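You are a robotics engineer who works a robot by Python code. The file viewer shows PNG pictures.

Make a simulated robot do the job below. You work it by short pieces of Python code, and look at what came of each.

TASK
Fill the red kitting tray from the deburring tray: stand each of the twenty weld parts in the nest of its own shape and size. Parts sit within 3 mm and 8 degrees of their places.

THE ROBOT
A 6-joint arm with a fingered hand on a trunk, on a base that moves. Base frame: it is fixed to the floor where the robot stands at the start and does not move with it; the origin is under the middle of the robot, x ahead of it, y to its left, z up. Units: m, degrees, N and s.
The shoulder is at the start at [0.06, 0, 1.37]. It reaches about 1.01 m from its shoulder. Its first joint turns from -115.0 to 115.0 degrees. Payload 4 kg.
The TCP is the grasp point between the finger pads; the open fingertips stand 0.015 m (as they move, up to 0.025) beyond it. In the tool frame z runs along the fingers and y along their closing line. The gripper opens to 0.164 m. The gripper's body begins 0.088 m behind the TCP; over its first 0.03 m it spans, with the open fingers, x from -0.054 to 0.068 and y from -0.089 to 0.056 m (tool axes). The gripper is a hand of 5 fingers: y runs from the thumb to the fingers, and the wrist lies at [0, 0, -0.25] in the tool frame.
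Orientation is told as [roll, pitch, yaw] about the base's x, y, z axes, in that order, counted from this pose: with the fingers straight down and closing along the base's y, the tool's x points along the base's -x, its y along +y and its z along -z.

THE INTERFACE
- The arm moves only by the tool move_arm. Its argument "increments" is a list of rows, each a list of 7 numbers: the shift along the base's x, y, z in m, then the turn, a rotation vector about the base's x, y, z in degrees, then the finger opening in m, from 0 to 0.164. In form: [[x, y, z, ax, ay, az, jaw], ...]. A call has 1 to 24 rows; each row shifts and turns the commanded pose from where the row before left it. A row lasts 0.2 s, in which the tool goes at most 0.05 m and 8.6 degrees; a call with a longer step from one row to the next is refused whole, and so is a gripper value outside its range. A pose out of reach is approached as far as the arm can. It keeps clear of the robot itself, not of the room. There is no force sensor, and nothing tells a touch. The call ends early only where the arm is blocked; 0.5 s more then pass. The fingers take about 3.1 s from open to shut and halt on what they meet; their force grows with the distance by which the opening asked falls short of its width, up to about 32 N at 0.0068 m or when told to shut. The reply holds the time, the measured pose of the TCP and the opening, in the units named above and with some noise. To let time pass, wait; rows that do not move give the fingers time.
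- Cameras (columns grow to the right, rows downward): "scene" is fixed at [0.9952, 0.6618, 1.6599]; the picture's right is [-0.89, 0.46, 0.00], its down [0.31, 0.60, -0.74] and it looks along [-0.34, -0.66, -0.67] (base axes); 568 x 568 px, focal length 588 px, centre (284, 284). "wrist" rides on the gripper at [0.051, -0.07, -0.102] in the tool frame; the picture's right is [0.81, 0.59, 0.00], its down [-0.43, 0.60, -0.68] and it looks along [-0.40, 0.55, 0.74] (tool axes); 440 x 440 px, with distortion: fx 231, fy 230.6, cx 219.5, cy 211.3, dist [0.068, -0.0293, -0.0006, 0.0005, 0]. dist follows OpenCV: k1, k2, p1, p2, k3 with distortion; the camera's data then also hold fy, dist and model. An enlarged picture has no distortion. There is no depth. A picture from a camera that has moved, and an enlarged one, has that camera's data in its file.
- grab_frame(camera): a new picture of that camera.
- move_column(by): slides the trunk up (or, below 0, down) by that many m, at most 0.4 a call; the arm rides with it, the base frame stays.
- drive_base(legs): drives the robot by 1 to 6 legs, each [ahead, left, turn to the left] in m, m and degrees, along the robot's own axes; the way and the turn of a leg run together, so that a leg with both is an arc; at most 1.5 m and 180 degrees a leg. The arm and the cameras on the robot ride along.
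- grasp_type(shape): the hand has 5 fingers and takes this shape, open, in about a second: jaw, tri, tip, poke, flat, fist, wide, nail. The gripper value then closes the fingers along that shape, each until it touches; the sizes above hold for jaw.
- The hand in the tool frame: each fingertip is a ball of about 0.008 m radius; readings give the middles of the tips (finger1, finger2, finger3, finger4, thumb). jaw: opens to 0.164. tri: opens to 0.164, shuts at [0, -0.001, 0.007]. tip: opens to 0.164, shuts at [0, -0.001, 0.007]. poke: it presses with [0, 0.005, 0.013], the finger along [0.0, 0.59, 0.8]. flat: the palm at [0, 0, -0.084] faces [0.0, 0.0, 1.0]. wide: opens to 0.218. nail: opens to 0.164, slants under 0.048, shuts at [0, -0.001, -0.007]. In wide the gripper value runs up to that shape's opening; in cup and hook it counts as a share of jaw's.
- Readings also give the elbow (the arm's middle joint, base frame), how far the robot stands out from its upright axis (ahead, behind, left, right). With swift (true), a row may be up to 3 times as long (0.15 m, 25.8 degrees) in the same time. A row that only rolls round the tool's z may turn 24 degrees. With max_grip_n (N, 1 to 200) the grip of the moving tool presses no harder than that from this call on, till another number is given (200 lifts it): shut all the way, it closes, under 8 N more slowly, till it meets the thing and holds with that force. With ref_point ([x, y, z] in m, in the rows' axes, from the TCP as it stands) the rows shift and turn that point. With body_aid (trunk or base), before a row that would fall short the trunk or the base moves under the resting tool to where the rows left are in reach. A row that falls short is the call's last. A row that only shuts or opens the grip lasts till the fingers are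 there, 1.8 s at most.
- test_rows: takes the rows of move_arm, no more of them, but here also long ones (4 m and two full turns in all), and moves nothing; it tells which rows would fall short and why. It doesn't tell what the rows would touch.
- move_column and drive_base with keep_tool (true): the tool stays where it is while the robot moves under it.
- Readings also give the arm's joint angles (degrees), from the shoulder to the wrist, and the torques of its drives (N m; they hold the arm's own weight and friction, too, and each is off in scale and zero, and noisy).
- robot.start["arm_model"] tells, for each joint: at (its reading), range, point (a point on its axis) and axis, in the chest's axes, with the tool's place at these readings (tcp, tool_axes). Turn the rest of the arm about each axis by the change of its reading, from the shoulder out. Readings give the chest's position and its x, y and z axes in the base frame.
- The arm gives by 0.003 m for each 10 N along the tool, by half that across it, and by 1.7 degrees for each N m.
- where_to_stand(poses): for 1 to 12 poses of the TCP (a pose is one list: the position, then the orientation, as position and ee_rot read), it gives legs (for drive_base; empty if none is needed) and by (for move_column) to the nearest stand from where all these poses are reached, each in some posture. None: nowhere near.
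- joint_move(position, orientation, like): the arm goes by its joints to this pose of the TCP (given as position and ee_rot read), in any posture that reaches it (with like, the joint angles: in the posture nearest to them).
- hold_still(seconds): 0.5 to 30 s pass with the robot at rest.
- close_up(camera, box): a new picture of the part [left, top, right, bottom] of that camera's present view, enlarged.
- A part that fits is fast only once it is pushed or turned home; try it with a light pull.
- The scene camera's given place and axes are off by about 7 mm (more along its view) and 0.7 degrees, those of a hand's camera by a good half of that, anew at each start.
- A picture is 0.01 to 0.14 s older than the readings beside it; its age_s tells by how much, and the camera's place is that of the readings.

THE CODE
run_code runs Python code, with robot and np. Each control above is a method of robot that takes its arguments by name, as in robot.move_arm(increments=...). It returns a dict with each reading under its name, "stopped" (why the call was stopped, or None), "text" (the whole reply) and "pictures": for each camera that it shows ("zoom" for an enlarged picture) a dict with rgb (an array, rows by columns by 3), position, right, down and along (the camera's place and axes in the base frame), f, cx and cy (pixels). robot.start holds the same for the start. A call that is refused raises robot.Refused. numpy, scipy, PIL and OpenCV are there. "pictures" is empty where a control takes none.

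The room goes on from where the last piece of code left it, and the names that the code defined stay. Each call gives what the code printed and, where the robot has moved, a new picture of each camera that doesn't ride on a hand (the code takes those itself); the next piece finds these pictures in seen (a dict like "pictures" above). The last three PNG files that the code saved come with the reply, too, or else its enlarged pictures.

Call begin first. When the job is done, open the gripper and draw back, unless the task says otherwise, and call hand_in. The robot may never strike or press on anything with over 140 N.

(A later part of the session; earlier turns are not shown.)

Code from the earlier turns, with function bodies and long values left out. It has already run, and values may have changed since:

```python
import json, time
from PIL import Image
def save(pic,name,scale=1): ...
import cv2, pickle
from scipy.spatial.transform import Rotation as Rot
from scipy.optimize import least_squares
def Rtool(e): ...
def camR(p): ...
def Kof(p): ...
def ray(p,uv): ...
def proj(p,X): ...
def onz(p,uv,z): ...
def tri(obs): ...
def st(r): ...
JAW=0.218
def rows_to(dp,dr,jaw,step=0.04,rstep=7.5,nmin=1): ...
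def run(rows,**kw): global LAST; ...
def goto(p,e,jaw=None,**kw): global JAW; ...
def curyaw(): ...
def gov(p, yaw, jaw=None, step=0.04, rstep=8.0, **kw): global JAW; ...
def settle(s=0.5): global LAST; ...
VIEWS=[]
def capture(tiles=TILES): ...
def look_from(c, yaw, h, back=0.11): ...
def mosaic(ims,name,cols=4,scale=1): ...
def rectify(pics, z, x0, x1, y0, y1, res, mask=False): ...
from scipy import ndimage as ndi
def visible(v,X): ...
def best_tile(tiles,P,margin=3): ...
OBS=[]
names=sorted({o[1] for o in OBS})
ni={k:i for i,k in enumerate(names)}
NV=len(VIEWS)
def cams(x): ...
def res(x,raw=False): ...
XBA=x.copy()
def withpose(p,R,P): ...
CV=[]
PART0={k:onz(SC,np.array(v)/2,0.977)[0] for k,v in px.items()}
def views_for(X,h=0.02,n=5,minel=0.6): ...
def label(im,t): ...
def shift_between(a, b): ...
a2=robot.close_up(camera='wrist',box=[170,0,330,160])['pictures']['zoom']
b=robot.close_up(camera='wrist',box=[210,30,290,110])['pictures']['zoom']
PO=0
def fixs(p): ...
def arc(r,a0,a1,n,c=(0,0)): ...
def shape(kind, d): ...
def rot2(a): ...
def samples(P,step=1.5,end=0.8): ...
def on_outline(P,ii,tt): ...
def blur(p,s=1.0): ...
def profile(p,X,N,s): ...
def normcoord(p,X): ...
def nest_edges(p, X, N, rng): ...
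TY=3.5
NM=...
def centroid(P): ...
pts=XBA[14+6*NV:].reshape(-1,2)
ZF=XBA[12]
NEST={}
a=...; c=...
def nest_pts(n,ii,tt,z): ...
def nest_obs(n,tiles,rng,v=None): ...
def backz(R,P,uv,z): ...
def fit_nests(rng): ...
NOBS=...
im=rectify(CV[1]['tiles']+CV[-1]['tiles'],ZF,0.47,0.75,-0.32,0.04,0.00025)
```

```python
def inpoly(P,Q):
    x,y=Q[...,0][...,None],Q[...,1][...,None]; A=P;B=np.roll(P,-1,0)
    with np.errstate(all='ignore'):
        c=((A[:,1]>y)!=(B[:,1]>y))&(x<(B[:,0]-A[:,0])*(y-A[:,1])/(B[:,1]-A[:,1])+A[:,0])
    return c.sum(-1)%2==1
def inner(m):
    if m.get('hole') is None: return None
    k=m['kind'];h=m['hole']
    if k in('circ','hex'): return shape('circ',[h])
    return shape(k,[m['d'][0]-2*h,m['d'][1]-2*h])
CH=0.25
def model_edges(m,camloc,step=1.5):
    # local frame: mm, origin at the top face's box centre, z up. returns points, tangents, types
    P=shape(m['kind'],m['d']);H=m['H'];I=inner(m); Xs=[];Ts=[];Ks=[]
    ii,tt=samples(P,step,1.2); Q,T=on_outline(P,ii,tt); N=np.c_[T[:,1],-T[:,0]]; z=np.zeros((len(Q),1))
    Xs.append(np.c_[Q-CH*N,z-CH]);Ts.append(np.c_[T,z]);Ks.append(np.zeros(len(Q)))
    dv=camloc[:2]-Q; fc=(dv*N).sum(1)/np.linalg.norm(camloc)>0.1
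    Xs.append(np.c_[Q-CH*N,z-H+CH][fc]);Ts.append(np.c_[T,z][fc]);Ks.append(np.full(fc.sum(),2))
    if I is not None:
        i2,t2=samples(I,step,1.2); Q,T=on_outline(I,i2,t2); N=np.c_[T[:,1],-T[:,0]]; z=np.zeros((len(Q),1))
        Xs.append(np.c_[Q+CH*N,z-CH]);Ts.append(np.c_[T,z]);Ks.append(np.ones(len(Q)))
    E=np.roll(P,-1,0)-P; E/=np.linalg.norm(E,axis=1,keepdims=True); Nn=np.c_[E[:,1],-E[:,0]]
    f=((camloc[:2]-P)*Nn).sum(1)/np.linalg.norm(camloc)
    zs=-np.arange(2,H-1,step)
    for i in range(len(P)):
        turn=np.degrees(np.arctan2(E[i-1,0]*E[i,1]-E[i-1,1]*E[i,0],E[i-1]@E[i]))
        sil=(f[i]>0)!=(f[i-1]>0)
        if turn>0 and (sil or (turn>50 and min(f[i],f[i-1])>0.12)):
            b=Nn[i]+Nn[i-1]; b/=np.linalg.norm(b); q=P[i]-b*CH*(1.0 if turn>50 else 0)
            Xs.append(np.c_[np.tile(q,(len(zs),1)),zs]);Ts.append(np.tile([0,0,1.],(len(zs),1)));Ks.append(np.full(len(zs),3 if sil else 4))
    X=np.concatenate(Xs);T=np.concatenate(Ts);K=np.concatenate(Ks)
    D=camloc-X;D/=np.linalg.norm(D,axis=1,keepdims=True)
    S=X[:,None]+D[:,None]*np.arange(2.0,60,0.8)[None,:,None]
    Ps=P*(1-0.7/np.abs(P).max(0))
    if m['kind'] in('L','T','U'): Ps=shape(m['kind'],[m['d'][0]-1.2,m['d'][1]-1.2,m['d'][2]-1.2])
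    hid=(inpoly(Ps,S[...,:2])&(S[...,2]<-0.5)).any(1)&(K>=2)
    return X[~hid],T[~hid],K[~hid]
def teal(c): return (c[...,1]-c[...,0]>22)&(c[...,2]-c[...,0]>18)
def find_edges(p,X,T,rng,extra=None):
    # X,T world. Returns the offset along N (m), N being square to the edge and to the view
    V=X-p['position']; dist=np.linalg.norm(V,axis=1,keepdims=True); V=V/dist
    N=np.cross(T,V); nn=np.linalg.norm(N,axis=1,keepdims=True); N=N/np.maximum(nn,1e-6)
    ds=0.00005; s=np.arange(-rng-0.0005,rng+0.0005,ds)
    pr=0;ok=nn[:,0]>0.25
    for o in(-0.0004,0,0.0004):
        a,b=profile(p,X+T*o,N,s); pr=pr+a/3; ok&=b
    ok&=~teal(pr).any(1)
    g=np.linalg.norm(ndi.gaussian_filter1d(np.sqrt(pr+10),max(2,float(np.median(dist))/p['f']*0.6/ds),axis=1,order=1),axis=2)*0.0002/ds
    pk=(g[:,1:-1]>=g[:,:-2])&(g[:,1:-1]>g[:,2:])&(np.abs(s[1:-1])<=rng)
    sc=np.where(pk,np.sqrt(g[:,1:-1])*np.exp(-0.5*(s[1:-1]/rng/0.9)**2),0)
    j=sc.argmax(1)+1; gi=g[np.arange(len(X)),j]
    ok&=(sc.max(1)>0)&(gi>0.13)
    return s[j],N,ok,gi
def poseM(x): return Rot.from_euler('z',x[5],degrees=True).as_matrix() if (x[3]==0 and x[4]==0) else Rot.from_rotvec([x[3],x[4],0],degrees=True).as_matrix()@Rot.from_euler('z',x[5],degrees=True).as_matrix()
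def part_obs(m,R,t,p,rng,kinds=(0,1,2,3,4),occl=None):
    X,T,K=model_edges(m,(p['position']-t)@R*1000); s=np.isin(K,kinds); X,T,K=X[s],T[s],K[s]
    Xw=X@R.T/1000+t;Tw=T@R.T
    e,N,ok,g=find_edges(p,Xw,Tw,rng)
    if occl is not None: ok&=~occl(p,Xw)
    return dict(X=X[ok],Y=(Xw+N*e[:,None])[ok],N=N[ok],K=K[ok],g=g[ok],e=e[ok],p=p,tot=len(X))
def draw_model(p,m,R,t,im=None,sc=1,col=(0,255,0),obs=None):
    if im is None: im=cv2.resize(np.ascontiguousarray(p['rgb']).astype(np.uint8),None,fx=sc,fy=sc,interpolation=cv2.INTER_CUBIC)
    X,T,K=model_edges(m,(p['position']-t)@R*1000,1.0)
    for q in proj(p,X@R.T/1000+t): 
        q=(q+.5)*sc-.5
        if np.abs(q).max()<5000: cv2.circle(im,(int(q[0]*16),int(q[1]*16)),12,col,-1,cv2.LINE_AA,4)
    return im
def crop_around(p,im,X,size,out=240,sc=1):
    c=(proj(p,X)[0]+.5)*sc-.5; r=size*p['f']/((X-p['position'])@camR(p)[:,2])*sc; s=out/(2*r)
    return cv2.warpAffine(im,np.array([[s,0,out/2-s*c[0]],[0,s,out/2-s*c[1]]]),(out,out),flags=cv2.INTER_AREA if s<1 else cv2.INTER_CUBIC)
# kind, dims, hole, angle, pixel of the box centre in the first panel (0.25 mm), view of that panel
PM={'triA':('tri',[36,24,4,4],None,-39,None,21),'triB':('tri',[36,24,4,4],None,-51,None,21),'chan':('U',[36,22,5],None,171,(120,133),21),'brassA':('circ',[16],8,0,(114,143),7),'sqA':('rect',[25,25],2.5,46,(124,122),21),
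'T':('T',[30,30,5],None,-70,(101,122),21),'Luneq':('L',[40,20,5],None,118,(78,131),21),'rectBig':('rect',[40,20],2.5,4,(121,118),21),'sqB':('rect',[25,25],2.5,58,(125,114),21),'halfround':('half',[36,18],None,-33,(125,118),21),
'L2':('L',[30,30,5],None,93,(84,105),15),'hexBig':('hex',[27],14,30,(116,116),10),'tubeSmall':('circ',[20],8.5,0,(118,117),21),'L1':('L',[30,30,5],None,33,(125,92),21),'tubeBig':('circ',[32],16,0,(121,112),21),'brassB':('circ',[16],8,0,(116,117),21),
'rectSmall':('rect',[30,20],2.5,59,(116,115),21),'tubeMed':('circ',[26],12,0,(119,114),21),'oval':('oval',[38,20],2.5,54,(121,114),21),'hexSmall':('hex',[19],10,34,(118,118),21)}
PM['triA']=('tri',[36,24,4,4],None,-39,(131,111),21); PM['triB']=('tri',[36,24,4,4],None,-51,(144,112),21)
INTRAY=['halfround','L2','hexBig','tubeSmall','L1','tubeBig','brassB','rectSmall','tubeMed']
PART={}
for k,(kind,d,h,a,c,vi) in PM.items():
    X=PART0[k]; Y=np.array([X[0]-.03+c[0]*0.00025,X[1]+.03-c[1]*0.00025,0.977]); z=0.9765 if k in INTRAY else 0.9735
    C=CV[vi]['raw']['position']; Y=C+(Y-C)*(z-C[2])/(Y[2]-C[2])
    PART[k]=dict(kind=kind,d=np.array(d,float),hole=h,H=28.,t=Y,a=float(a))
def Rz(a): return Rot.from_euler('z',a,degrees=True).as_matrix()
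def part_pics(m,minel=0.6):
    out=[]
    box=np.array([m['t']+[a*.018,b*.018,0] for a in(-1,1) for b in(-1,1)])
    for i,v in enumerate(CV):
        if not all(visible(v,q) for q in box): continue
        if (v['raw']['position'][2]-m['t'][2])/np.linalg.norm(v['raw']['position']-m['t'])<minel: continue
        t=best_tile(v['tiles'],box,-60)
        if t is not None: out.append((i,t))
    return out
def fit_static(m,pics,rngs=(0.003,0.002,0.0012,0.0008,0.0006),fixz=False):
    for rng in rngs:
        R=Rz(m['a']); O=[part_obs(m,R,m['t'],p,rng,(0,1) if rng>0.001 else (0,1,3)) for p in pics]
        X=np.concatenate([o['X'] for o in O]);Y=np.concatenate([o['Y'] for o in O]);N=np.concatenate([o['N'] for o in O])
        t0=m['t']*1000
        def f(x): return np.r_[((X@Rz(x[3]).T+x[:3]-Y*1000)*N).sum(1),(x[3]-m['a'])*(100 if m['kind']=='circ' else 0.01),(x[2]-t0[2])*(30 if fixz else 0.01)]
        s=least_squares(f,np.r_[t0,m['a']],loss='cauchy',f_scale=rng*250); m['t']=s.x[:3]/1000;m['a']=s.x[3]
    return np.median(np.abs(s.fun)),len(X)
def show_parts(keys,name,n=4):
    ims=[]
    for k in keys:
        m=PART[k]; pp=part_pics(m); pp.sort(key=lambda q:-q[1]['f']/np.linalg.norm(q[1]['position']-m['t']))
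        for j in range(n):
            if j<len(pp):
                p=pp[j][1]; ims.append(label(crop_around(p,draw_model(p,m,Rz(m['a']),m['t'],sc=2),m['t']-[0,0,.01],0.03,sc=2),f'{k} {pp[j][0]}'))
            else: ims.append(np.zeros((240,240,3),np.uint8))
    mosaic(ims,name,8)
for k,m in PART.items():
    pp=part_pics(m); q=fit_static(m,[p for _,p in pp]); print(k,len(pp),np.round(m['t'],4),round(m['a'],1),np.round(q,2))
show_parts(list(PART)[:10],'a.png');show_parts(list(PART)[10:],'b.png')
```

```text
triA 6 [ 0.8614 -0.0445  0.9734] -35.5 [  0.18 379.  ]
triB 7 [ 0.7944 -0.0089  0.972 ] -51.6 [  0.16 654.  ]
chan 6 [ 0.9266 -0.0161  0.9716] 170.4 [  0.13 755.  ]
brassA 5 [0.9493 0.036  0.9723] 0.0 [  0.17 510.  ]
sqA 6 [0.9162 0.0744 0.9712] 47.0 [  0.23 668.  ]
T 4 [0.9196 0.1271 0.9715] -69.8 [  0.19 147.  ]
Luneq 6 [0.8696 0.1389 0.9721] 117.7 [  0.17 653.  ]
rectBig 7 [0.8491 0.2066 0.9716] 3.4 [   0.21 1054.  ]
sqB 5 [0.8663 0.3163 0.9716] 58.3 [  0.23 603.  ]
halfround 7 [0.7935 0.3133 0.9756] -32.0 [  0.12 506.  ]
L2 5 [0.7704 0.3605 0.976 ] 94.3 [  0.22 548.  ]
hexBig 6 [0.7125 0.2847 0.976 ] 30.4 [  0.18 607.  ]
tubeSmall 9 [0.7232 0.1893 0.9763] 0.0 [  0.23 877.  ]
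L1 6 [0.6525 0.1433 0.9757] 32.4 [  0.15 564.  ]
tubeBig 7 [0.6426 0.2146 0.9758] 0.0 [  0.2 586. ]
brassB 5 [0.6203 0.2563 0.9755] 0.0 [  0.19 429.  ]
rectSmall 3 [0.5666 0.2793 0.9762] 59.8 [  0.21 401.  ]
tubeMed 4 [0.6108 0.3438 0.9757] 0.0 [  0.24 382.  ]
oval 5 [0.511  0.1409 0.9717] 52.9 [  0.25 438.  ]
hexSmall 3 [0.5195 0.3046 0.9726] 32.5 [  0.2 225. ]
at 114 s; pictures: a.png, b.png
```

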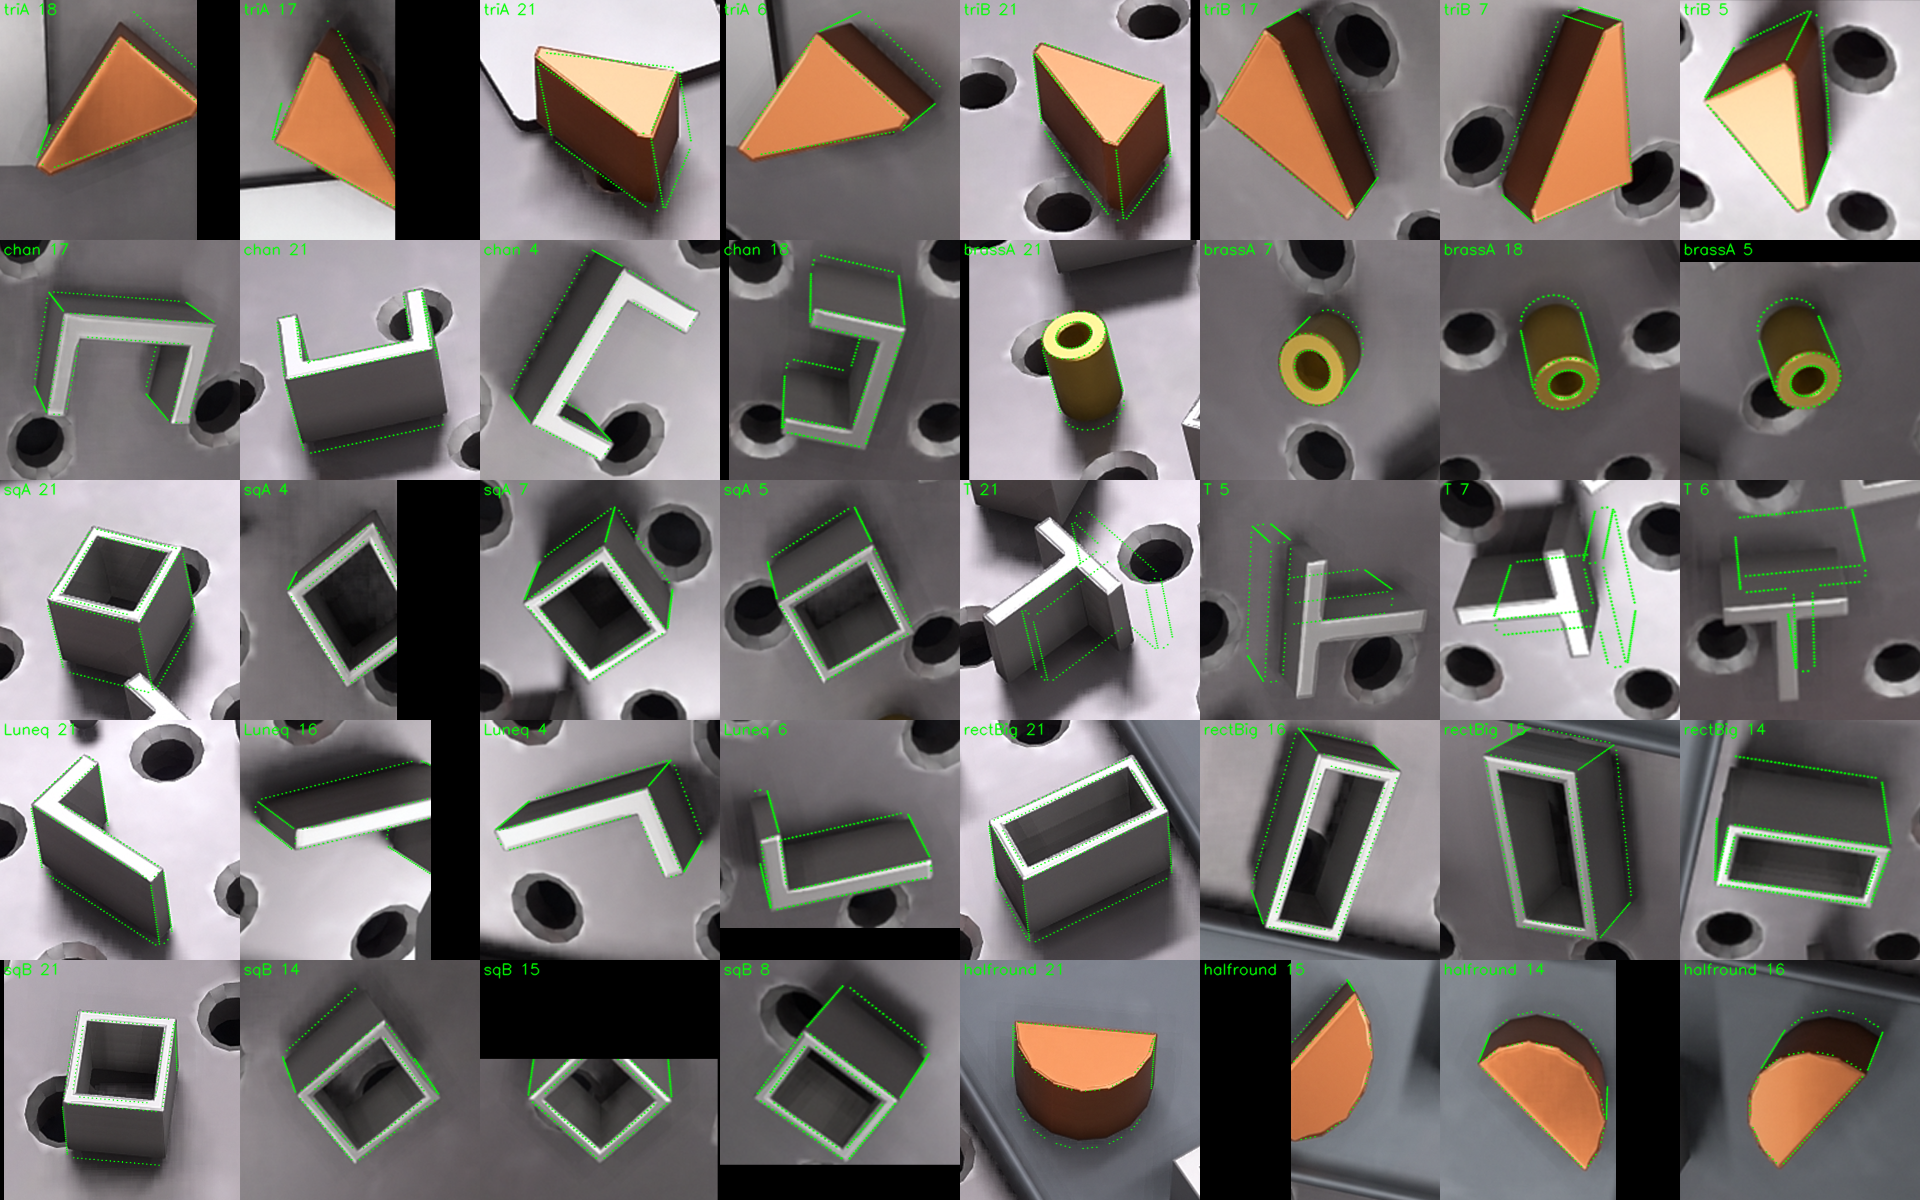

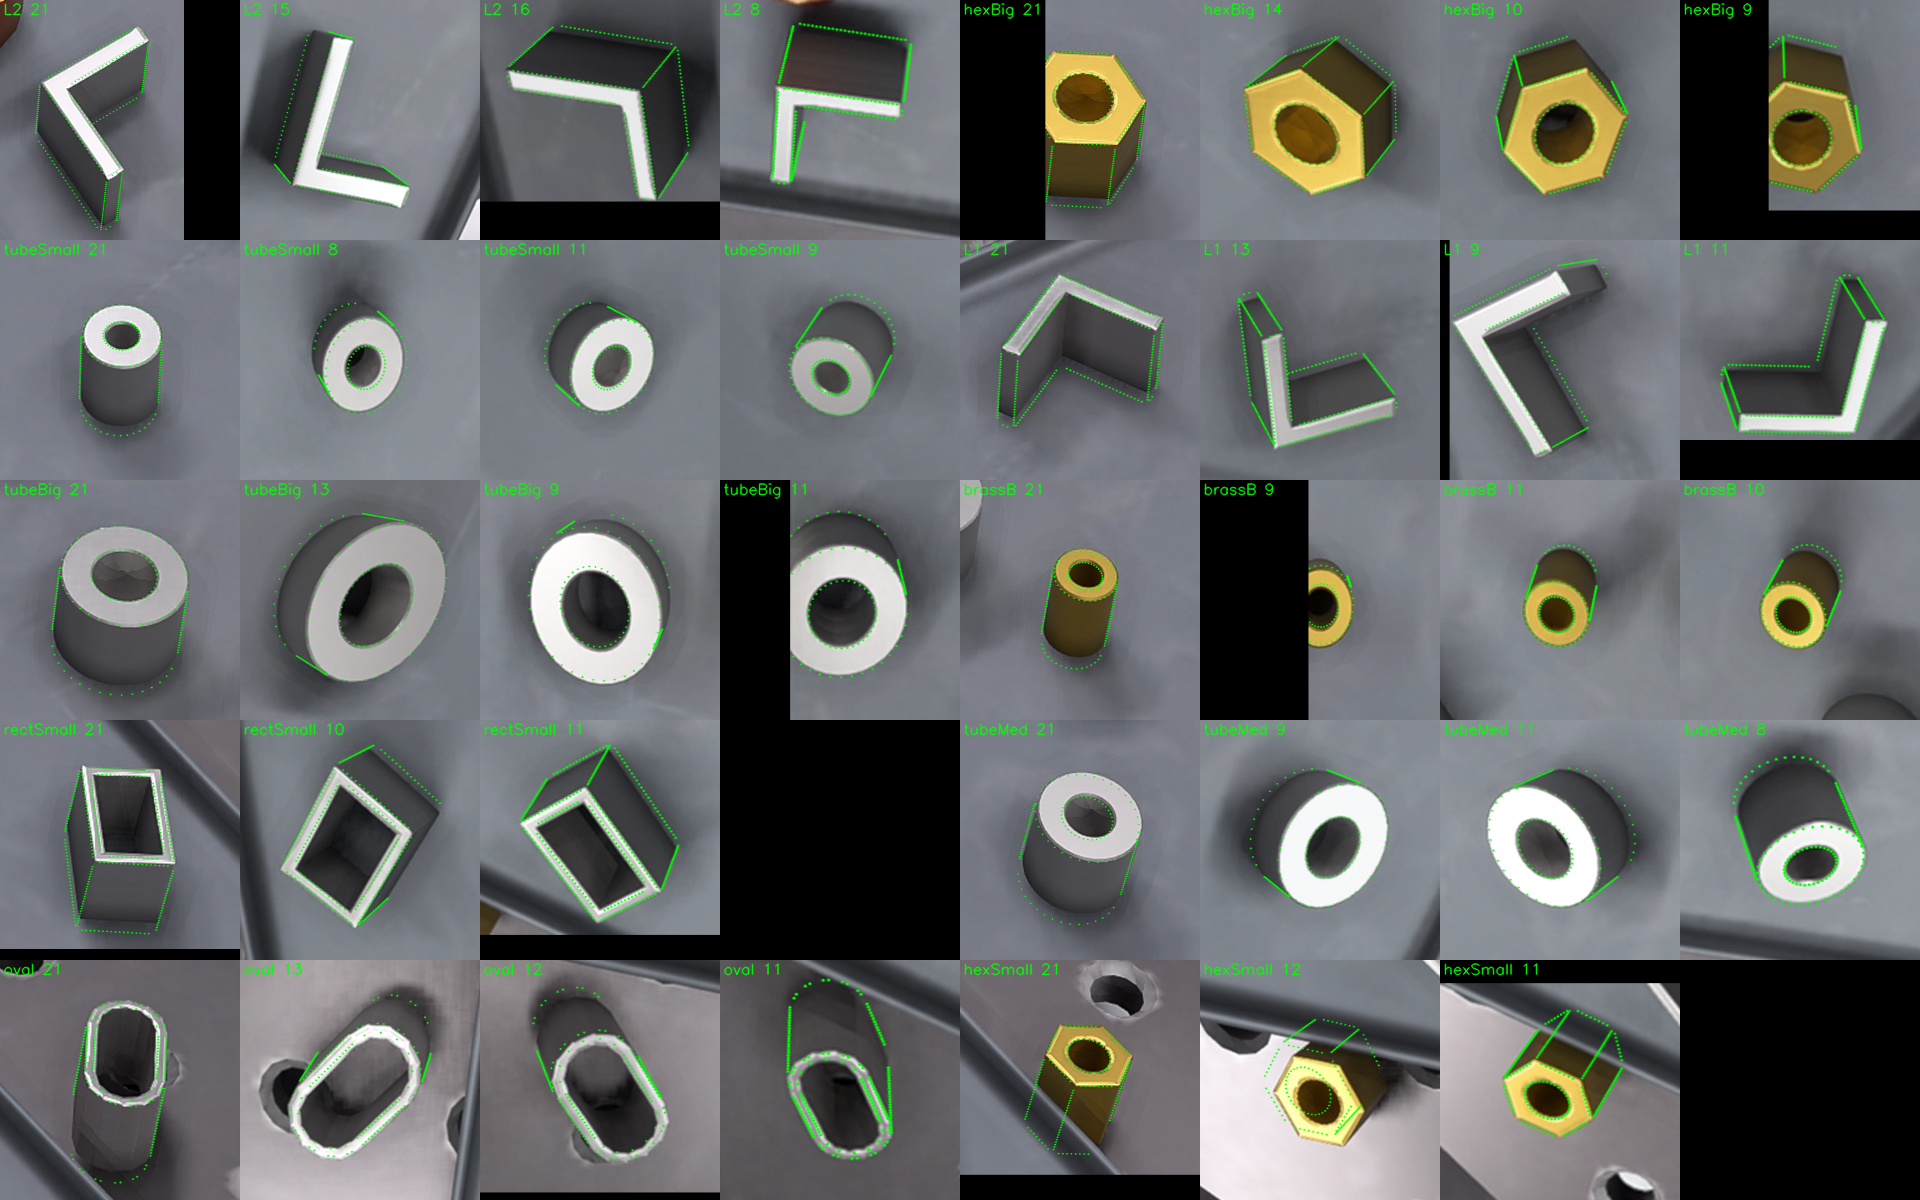

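```python
X=PART0['T']; Y=np.array([X[0]-.03+139*0.00025,X[1]+.03-123*0.00025,0.977]); C=CV[21]['raw']['position']; PART['T']['t']=C+(Y-C)*(0.9717-C[2])/(Y[2]-C[2]); PART['T']['a']=-70.
for m in PART.values(): m['H']=25.; m['tilt']=np.zeros(2)
fit_static(PART['T'],[p for _,p in part_pics(PART['T'])])
def Rm(m): return Rot.from_rotvec([*m['tilt'],0],degrees=True).as_matrix()@Rz(m['a'])
def fit6(m,pics,rngs=(0.002,0.0012,0.0008,0.0006),tiltw=0.05):
    for rng in rngs:
        O=[part_obs(m,Rm(m),m['t'],p,rng) for p in pics]
        X=np.concatenate([o['X'] for o in O]);Y=np.concatenate([o['Y'] for o in O]);N=np.concatenate([o['N'] for o in O])
        def f(x): return np.r_[((X@poseM(x).T+x[:3]-Y*1000)*N).sum(1),(x[5]-m['a'])*(100 if m['kind']=='circ' else 0.01),x[3:5]*tiltw]
        s=least_squares(f,np.r_[m['t']*1000,m['tilt']+1e-6,m['a']],loss='cauchy',f_scale=rng*250); m['t']=s.x[:3]/1000;m['a']=s.x[5];m['tilt']=s.x[3:5]
    return np.median(np.abs(s.fun)),len(X)
m=PART['triA']; m['tilt']=np.array([2.,3.]); print(fit6(m,[p for _,p in part_pics(m)],(0.003,0.003,0.002,0.0012,0.0008)),m)
def edge_bias(m,pics,rng=0.0009):
    # mean outward offset of each kind of edge (mm)
    out={}
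    for p in pics:
        R=Rm(m); o=part_obs(m,R,m['t'],p,rng)
        Xl=o['X'];K=o['K']; Nl=o['N']@R; e=o['e']*1000
        for kk in range(4):
            s=K==kk
            if not s.any(): continue
            if kk==2: d=np.tile([0,0,-1.],(s.sum(),1))
            else:
                P=inner(m) if kk==1 else shape(m['kind'],m['d']); ii,tt=samples(P,0.3,0.1); Q,T=on_outline(P,ii,tt)
                j=np.linalg.norm(Xl[s,None,:2]-Q[None],axis=2).argmin(1); d=np.c_[T[j,1],-T[j,0],np.zeros(len(j))]
            c=(Nl[s]*d).sum(1); g=np.abs(c)>0.35
            out.setdefault(kk,[]).extend(list(e[s][g]/c[g]))
    return {k:round(float(np.median(v)),2) for k,v in out.items() if len(v)}
for k,m in PART.items():
    pp=[p for i,p in part_pics(m) if i not in(8,9,11,12)]
    if k!='triA': fit_static(m,pp,(0.0012,0.0008,0.0006))
    print(k,len(pp),np.round(m['t'],4),round(m['a'],1),edge_bias(m,pp))
```

```text
(np.float64(0.16626116852759182), 628) {'kind': 'tri', 'd': array([36., 24.,  4.,  4.]), 'hole': None, 'H': 25.0, 't': array([ 0.8615, -0.0444,  0.9739]), 'a': np.float64(-33.966808538496004), 'tilt': array([-4.8154, -5.3699])}
triA 6 [ 0.8615 -0.0444  0.9739] -34.0 {0: 0.05, 2: -0.2, 3: -0.2}
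triB 7 [ 0.7944 -0.0089  0.972 ] -51.6 {0: 0.21, 2: -0.73, 3: -0.05}
chan 6 [ 0.9266 -0.0161  0.9716] 170.4 {0: 0.06, 2: -1.15, 3: 0.0}
brassA 5 [0.9493 0.036  0.9723] 0.0 {0: 0.06, 1: -0.21, 2: -1.07, 3: -0.2}
sqA 6 [0.9162 0.0744 0.9712] 46.9 {0: -0.05, 1: -0.38, 2: -0.82, 3: 0.0}
T 4 [0.929  0.1257 0.9716] -70.0 {0: 0.0, 2: -1.07, 3: 0.06}
Luneq 6 [0.8697 0.1388 0.9721] 117.7 {0: 0.0, 2: -0.69, 3: -0.19}
rectBig 6 [0.8491 0.2066 0.9716] 3.4 {0: -0.07, 1: -0.48, 2: -1.22, 3: 0.0}
sqB 3 [0.8662 0.3164 0.9717] 57.0 {0: 0.0, 1: -0.51, 2: -1.14, 3: 0.0}
halfround 5 [0.7932 0.3134 0.9756] -32.1 {0: 0.0, 2: -1.35, 3: 0.05}
L2 3 [0.7702 0.3606 0.9758] 94.5 {0: 0.0, 2: -0.48, 3: -0.07}
hexBig 4 [0.7123 0.2847 0.976 ] 31.2 {0: 0.0, 1: -0.23, 2: -1.32, 3: -0.06}
tubeSmall 6 [0.7231 0.1892 0.9762] 0.0 {0: 0.0, 1: -0.4, 2: -0.75, 3: -0.1}
L1 4 [0.6524 0.1432 0.9757] 32.4 {0: 0.0, 2: -0.96, 3: -0.23}
tubeBig 5 [0.6425 0.2146 0.9759] 0.0 {0: 0.0, 1: -0.15, 2: -0.96, 3: -0.15}
brassB 2 [0.6203 0.2564 0.9767] 0.0 {0: -0.19, 1: 0.0, 2: -0.74, 3: -0.05}
rectSmall 2 [0.5666 0.2793 0.9762] 60.1 {0: -0.03, 1: -0.65, 2: -1.33, 3: -0.81}
tubeMed 1 [0.6068 0.3411 0.9708] 0.0 {0: -0.1, 1: 0.17, 2: -0.18, 3: 0.05}
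oval 3 [0.5111 0.1409 0.9717] 53.4 {0: 0.05, 1: -0.66, 2: -1.27, 3: -0.05}
hexSmall 1 [0.5089 0.2967 0.9577] 27.8 {0: 0.18, 1: -0.12, 2: 0.65, 3: 0.05}
at 114 s; pictures: none, as the robot has not moved
```

```python
PART['tubeMed'].update(t=np.array([0.6108,0.3438,0.9758])); PART['hexSmall'].update(t=np.array([0.5195,0.3046,0.9718]),a=32.5)
for k,m in PART.items():
    m['H']=24.
    if m['kind'] in('rect','oval'): m['hole']=3.
PART['tubeSmall']['hole']=8.; PART['brassA']['hole']=8.;PART['brassB']['hole']=8.
hn=[k for k in names if k[0]=='h']
e=res(XBA,True); goodh=[o for o,ee in zip(OBS,e) if o[1][0]=='h' and np.linalg.norm(ee)<0.0007]
from collections import Counter
cnt=Counter(o[1] for o in goodh); goodh=[o for o in goodh if cnt[o[1]]>=2]; hn=sorted({o[1] for o in goodh}); hi={k:i for i,k in enumerate(hn)}
HP=np.array([pts[ni[k]] for k in hn]); XC=XBA[:14+6*NV].copy()
PK=list(PART);NK=list(NEST)
def set_views(x):
    Rb,Pb=cams(x)
    for i,v in enumerate(CV):
        v['raw']=withpose(v['raw'],Rb[i],Pb[i]); v['tiles']=[withpose(t,Rb[i],Pb[i]) for t in v['tiles']]
def joint(rng):
    global XC,HP,ZF
    NOBS=fit_nests(0.0008)
    A=[] # view, object, local point(mm), local tangent, normalised image point
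    for oi,k in enumerate(PK):
        m=PART[k]
        for i,p in part_pics(m):
            o=part_obs(m,Rm(m),m['t'],p,rng,(0,1,3))
            if len(o['X'])<5: continue
            A.append((np.full(len(o['X']),i),np.full(len(o['X']),oi),o['X'],o['N'],normcoord(p,o['Y']),np.full(len(o['X']),0.35)))
    for oi,k in enumerate(NK):
        n=NEST[k]
        for i,ii,tt,uv in NOBS[k]:
            Q,T=on_outline(shape(n['kind'],n['d']),ii,tt); X,N=nest_pts(n,ii,tt,ZF); Tw=np.cross([0,0,1],N); Nn=np.cross(Tw,X-CV[i]['raw']['position']); Nn/=np.linalg.norm(Nn,axis=1,keepdims=True)
            A.append((np.full(len(ii),i),np.full(len(ii),20+oi),np.c_[Q,np.zeros(len(Q))],Nn,uv,np.full(len(ii),0.25)))
    vi,oi,XL,NN,UV,SG=[np.concatenate([a[j] for a in A]) for j in range(6)]
    tl=np.array([Rot.from_rotvec([*PART[k]['tilt'],0],degrees=True).as_matrix() for k in PK]+[np.eye(3)]*20)
    o0=np.array([[*PART[k]['t'],np.radians(PART[k]['a'])] for k in PK]+[[*NEST[k]['xy'],0,np.radians(NEST[k]['a'])] for k in NK])
    circ=np.array([PART[k]['kind']=='circ' for k in PK]+[NEST[k]['kind']=='circ' for k in NK])
    grp=np.array([2 if k=='triA' else int(k in INTRAY) for k in PK])
    hv=np.array([o[0] for o in goodh]);hp=np.array([hi[o[1]] for o in goodh]);huv=np.array([o[2] for o in goodh]); nc=len(XC)
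    def f(x):
        R,P=cams(x); ob=x[nc:nc+160].reshape(40,4).copy(); h=x[nc+160:].reshape(-1,2); zz=ob[:,2].copy(); ob[20:,2]=x[12]
        Ro=tl@Rot.from_rotvec(np.c_[np.zeros((40,2)),ob[:,3]]).as_matrix()
        Xw=np.einsum('nij,nj->ni',Ro[oi],XL/1000)+ob[oi,:3]
        d=np.einsum('nij,nj->ni',R[vi],np.c_[UV,np.ones(len(UV))]); d/=np.linalg.norm(d,axis=1,keepdims=True)
        v=Xw-P[vi]; e=((v-d*(v*d).sum(1)[:,None])*NN).sum(1)*1000/SG
        d=np.einsum('nij,nj->ni',R[hv],np.c_[huv,np.ones(len(huv))]); eh=(P[hv]+d*((x[13]-P[hv,2])/d[:,2])[:,None])[:,:2]-h[hp]
        pv=x[14:nc].reshape(NV,6)
        zc=np.where(grp==2,0,zz[:20]-np.where(grp==0,zz[:20][grp==0].mean(),zz[:20][grp==1].mean()))
        rob=lambda r: r/np.sqrt(np.sqrt(1+r*r))
        return np.r_[rob(e)*0.5,rob(eh.ravel()/0.0003),(pv[:,:3]/0.0007).ravel(),(pv[:,3:]/np.radians(0.08)).ravel(),x[:3]/0.005,x[3:6]/0.01,x[6:9]/0.008,x[9:12]/0.015,zz[20:]/0.001,(ob[:,3]-o0[:,3])*np.where(circ,1000,0.1),zc/0.0001]
    x=np.r_[XC,o0.ravel(),HP.ravel()]
    for it in range(5):
        r=f(x); J=np.stack([(f(x+np.eye(1,len(x),j)[0]*1e-6)-r)/1e-6 for j in range(len(x))],1); x=x-np.linalg.solve(J.T@J,J.T@r)
    XC=x[:nc];ZF=x[12];HP=x[nc+160:].reshape(-1,2);ob=x[nc:nc+160].reshape(40,4);set_views(XC)
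    for j,k in enumerate(PK): PART[k].update(t=ob[j,:3].copy(),a=np.degrees(ob[j,3]))
    for j,k in enumerate(NK): NEST[k].update(xy=ob[20+j,:2].copy(),a=np.degrees(ob[20+j,3]))
    r=f(x)[:len(vi)]*2*SG
    print(len(vi),np.median(np.abs(r)),np.round([np.median(np.abs(r[vi==i])) for i in range(NV+1)],2))
t0=time.time()
for rng in [0.003,0.0015,0.0008]: joint(rng); print(time.time()-t0)
x=XC;print('mount',x[:3]*1000,np.degrees(x[3:6]),'scene',x[6:9]*1000,np.degrees(x[9:12]),'z',x[12:14])
pv=x[14:].reshape(NV,6); print(np.c_[np.round(pv[:,:3]*1000,2),np.round(np.degrees(pv[:,3:]),2)])
for k,m in PART.items(): print(k,np.round(m['t'],4),round(m['a'],1),edge_bias(m,[p for _,p in part_pics(m)]))
show_parts(list(PART)[:10],'a.png');show_parts(list(PART)[10:],'b.png')
```

```text
18449 0.10049607560069287 [0.06 0.07 0.07 0.06 0.11 0.18 0.2  0.13 0.13 0.13 0.12 0.1  0.35 0.15 0.13 0.14 0.13 0.16 0.23 0.07 0.04 0.09]
28.927539587020874
18593 0.09523349887657416 [0.06 0.07 0.07 0.06 0.12 0.17 0.18 0.13 0.11 0.13 0.1  0.1  0.17 0.11 0.12 0.12 0.13 0.14 0.2  0.07 0.04 0.09]
59.11275291442871
18564 0.09530910931004483 [0.06 0.07 0.07 0.06 0.11 0.16 0.18 0.14 0.1  0.13 0.1  0.09 0.18 0.11 0.11 0.1  0.12 0.14 0.19 0.07 0.04 0.09]
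90.06686353683472
mount [  1.7824  21.4023 -24.0296] [0.3992 0.2298 0.0491] scene [-1.0841  2.825  28.8372] [ 0.2876  0.0663 -0.7729] z [0.9903 0.9756]
[[ 0.38 -0.87  0.1  -0.04  0.03  0.1 ]
 [-1.11  0.38 -0.65  0.05 -0.05 -0.03]
 [-0.3  -0.76  0.54  0.07  0.01 -0.06]
 [ 0.54 -0.59  1.35 -0.04  0.02 -0.  ]
 [ 0.03 -0.    0.17  0.09  0.01  0.06]
 [ 0.1  -0.29  0.28 -0.02  0.06  0.01]
 [-0.05 -0.98 -0.1   0.04  0.02 -0.01]
 [ 0.26  0.7  -0.17 -0.03 -0.02 -0.04]
 [ 0.08 -0.15  1.07  0.06 -0.06 -0.03]
 [-0.2  -0.36 -0.26 -0.03  0.02  0.04]
 [ 0.51  0.52  0.7  -0.    0.01  0.14]
 [-1.11  0.6   0.13  0.06  0.02 -0.08]
 [-0.45  0.51 -0.2   0.    0.01 -0.02]
 [ 1.04  1.58 -0.8   0.07 -0.05 -0.01]
 [-0.05  0.46  0.1   0.05 -0.06 -0.12]
 [ 0.18 -0.07 -0.58 -0.   -0.01  0.01]
 [ 0.07  0.04 -0.71  0.    0.01  0.01]
 [ 0.63 -0.15  0.35 -0.03 -0.04 -0.02]
 [ 1.17  0.03 -0.36 -0.01 -0.05  0.06]
 [-0.32  0.53  0.19  0.04  0.02 -0.07]
 [ 0.21  0.29 -0.64 -0.06 -0.06  0.08]]
triA [ 0.8619 -0.0446  1.0042] -33.9 {0: 0.05, 2: 0.79, 3: -0.07}
triB [ 0.7947 -0.0089  1.0023] -51.2 {0: 0.22, 2: 0.0, 3: -0.1}
chan [ 0.9271 -0.0161  1.0022] 170.3 {0: 0.1, 2: -0.09, 3: 0.0}
brassA [0.9499 0.036  1.0023] 0.0 {0: 0.17, 1: -0.23, 2: -0.23, 3: -0.1}
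sqA [0.9167 0.0745 1.0022] 47.4 {0: 0.1, 1: -0.15, 2: 0.18, 3: 0.07}
T [0.9295 0.1259 1.0022] -69.9 {0: 0.15, 2: 0.11, 3: 0.0}
Luneq [0.8701 0.139  1.0023] 117.6 {0: 0.05, 2: 0.09, 3: -0.1}
rectBig [0.8495 0.2068 1.0022] 3.6 {0: 0.06, 1: -0.16, 2: -0.09, 3: 0.08}
sqB [0.8667 0.3169 1.0022] 58.0 {0: 0.1, 1: -0.16, 2: -0.19, 3: 0.15}
halfround [0.7935 0.3138 1.0063] -31.9 {0: 0.06, 2: -0.13, 3: -0.03}
L2 [0.7706 0.3612 1.0063] 94.7 {0: -0.06, 2: 0.52, 3: -0.05}
hexBig [0.7124 0.2851 1.0063] 30.6 {0: 0.0, 1: -0.16, 2: -0.16, 3: -0.05}
tubeSmall [0.7232 0.1894 1.0064] -0.0 {0: -0.05, 1: -0.06, 2: 0.24, 3: -0.05}
L1 [0.6525 0.1434 1.0062] 32.5 {0: 0.0, 2: 0.2, 3: 0.0}
tubeBig [0.6426 0.215  1.0064] -0.0 {0: 0.0, 1: -0.06, 2: 0.25, 3: -0.05}
brassB [0.6201 0.2564 1.0063] 0.0 {0: -0.15, 1: -0.05, 2: 0.09, 3: -0.05}
rectSmall [0.5661 0.2792 1.0063] 60.4 {0: 0.1, 1: -0.18, 2: 0.25, 3: -0.05}
tubeMed [0.6099 0.3441 1.0064] -0.0 {0: -0.06, 1: 0.0, 2: 0.43, 3: -0.05}
oval [0.5109 0.1409 1.0022] 52.8 {0: 0.1, 1: -0.25, 2: -0.39, 3: -0.06}
hexSmall [0.5187 0.3045 1.0022] 31.2 {0: 0.0, 1: -0.25, 2: 1.53, 3: -0.05}
at 114 s; pictures: a.png, b.png
```

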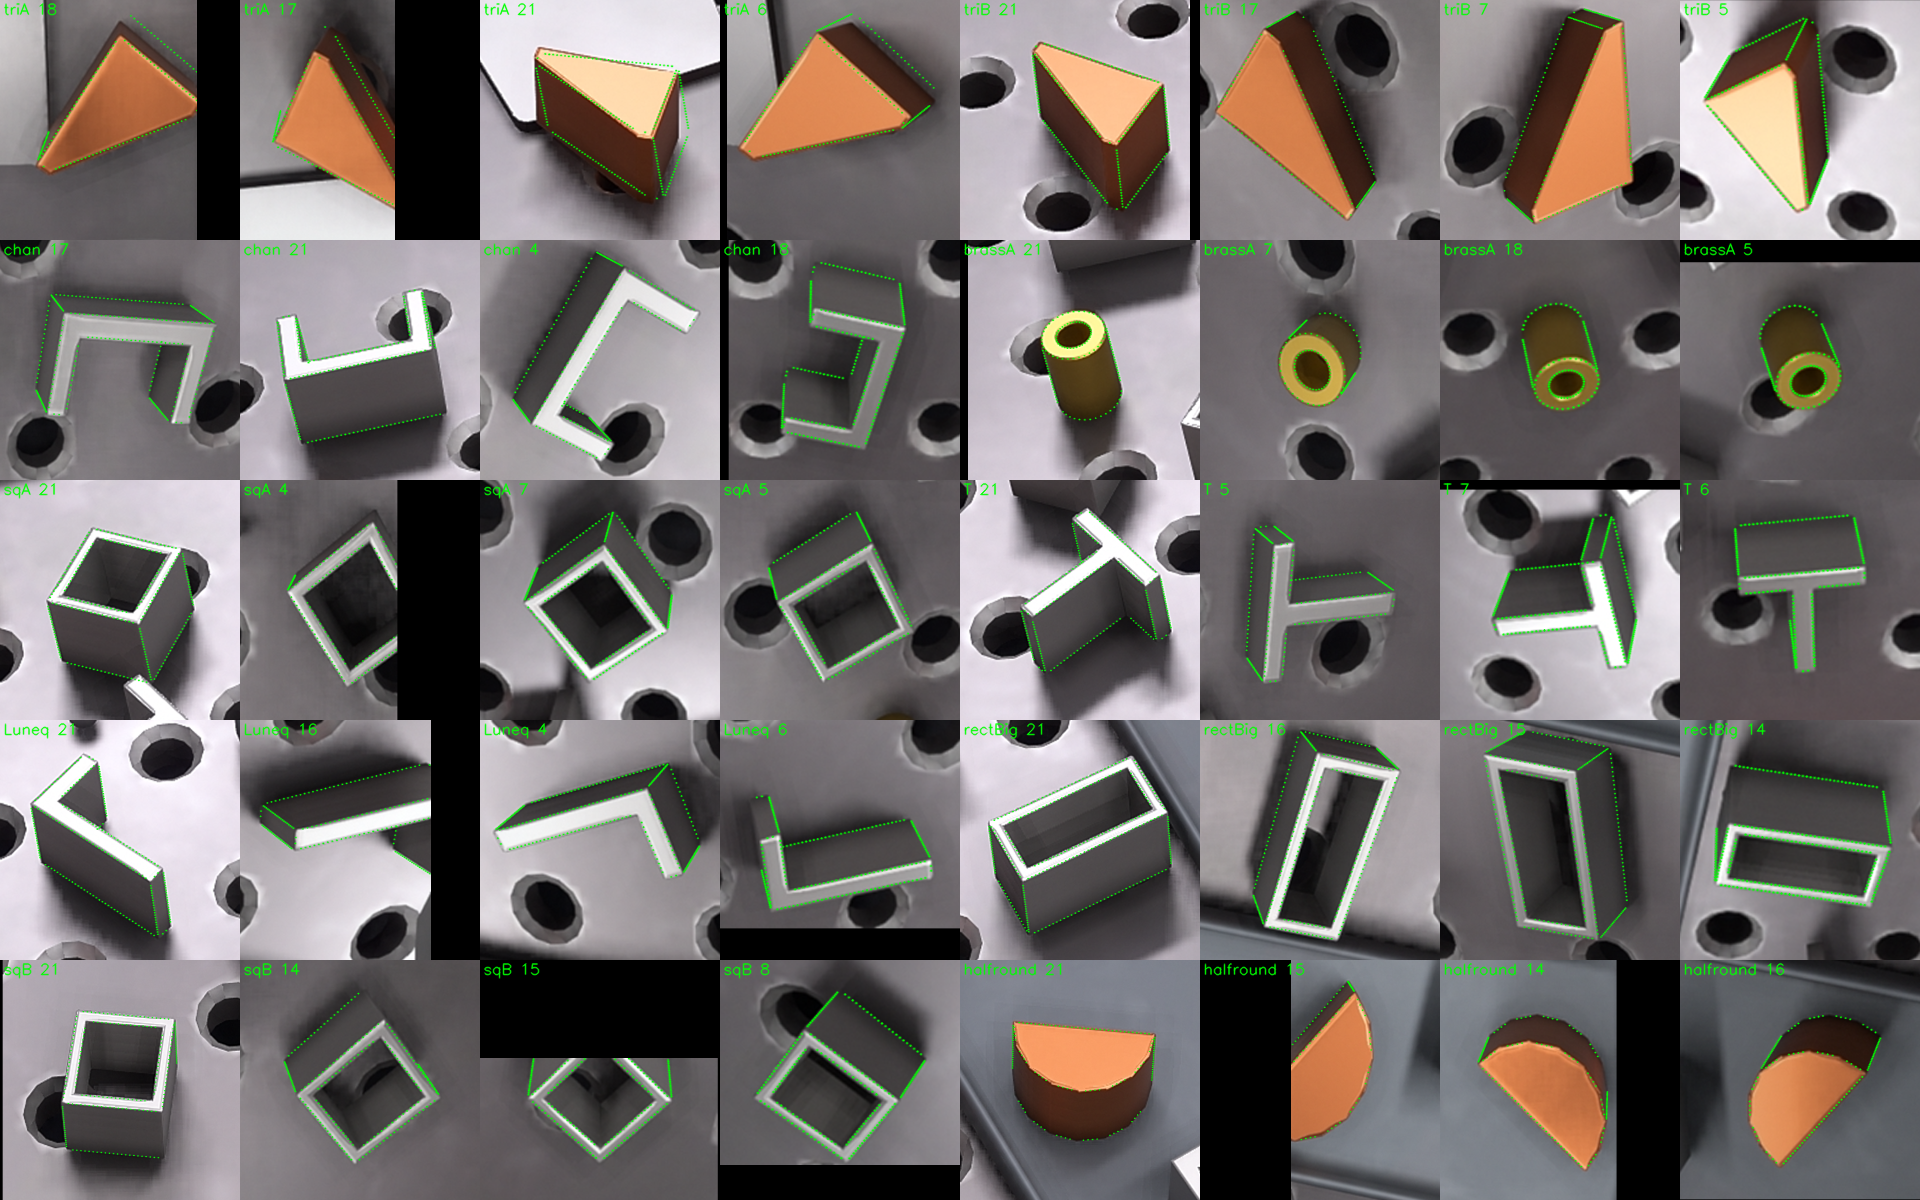

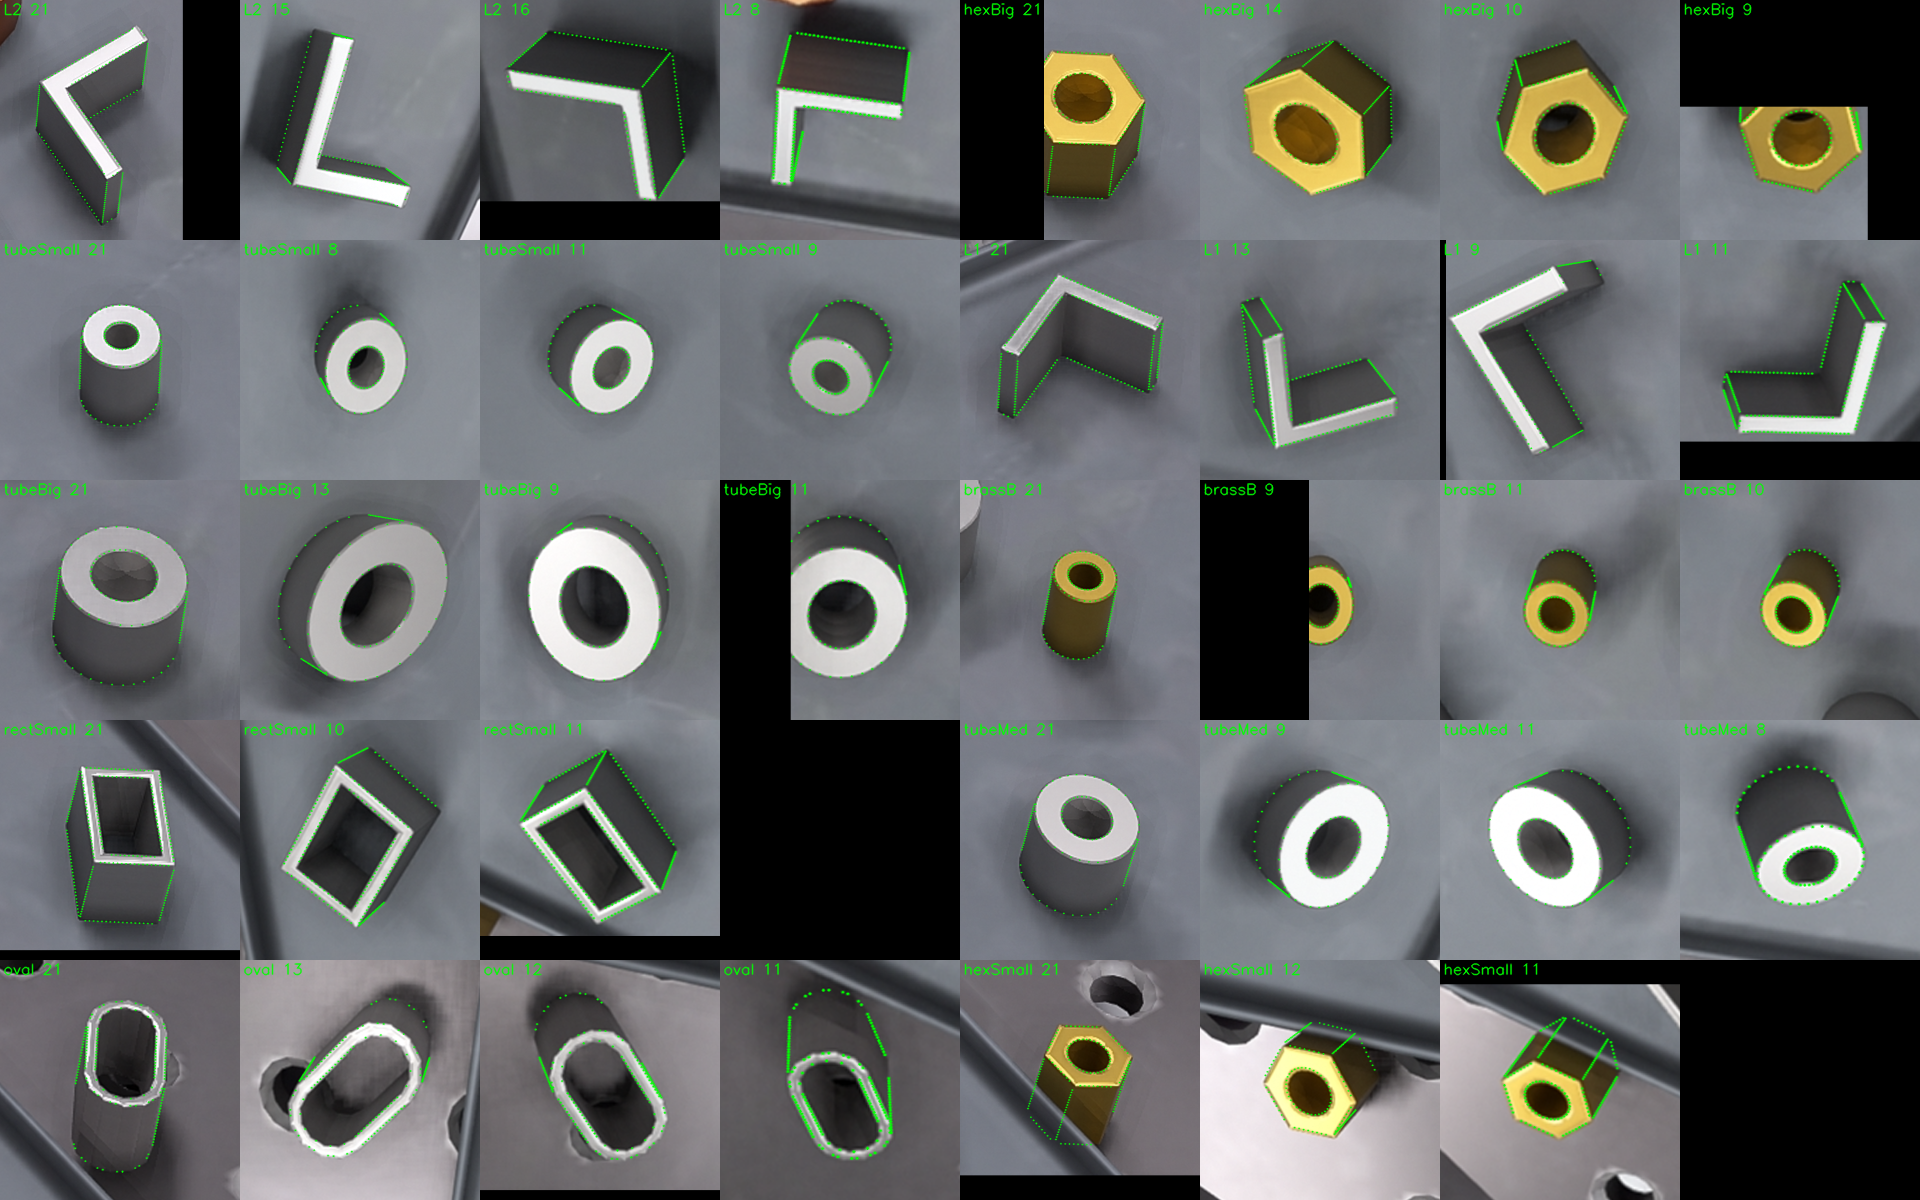

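```python
def gotilt(p,yaw,tilt):
    gov(p,yaw); return run(rows_to([0,0,0],[tilt[0],tilt[1],0],JAW))
for p,yaw,tl in [([0.62,-0.16,1.14],-50,(0,25)),([0.60,-0.20,1.14],-50,(22,5)),([0.62,-0.08,1.14],-50,(-22,5)),([0.62,-0.12,1.14],-140,(25,0)),([0.64,-0.12,1.14],-230,(0,-25)),([0.62,-0.14,1.14],40,(-25,0))]:
    r=gotilt(p,yaw,tl); v=capture(); print(v['read']['position'],v['read']['ee_rot'],v['read']['joint angles'])
    if r['stopped']: break
gov([0.62,-0.14,1.16],-50)
mosaic([v['raw']['rgb'] for v in VIEWS[21:]],'m.png',3)
```

```text
[0.6224, -0.1622, 1.1407] [-19.6, 15.9, -52.3] [23.6, 31.5, 0.0, 108.0, -10.7, 64.1, -57.1]
[0.5986, -0.2011, 1.1385] [11.0, 20.4, -48.0] [42.9, 29.4, 0.0, 111.3, 14.8, 59.4, -92.7]
[0.6198, -0.0765, 1.1419] [-18.5, -13.6, -47.5] [3.9, 16.5, 0.0, 132.0, -35.7, 40.8, -14.7]
[0.6205, -0.1227, 1.1398] [-19.6, 15.4, -142.9] [36.8, 24.9, 0.0, 119.7, 24.8, 53.6, -4.3]
[0.6408, -0.1205, 1.1404] [-20.0, 16.1, 127.0] [30.3, 10.3, 0.0, 143.1, 71.3, 12.9, 41.6]
[0.6207, -0.1398, 1.1396] [-19.2, 15.6, 37.7] [12.2, 15.9, 0.0, 134.3, -46.9, 33.7, -101.9]
at 152 s; pictures: scene, m.png
```

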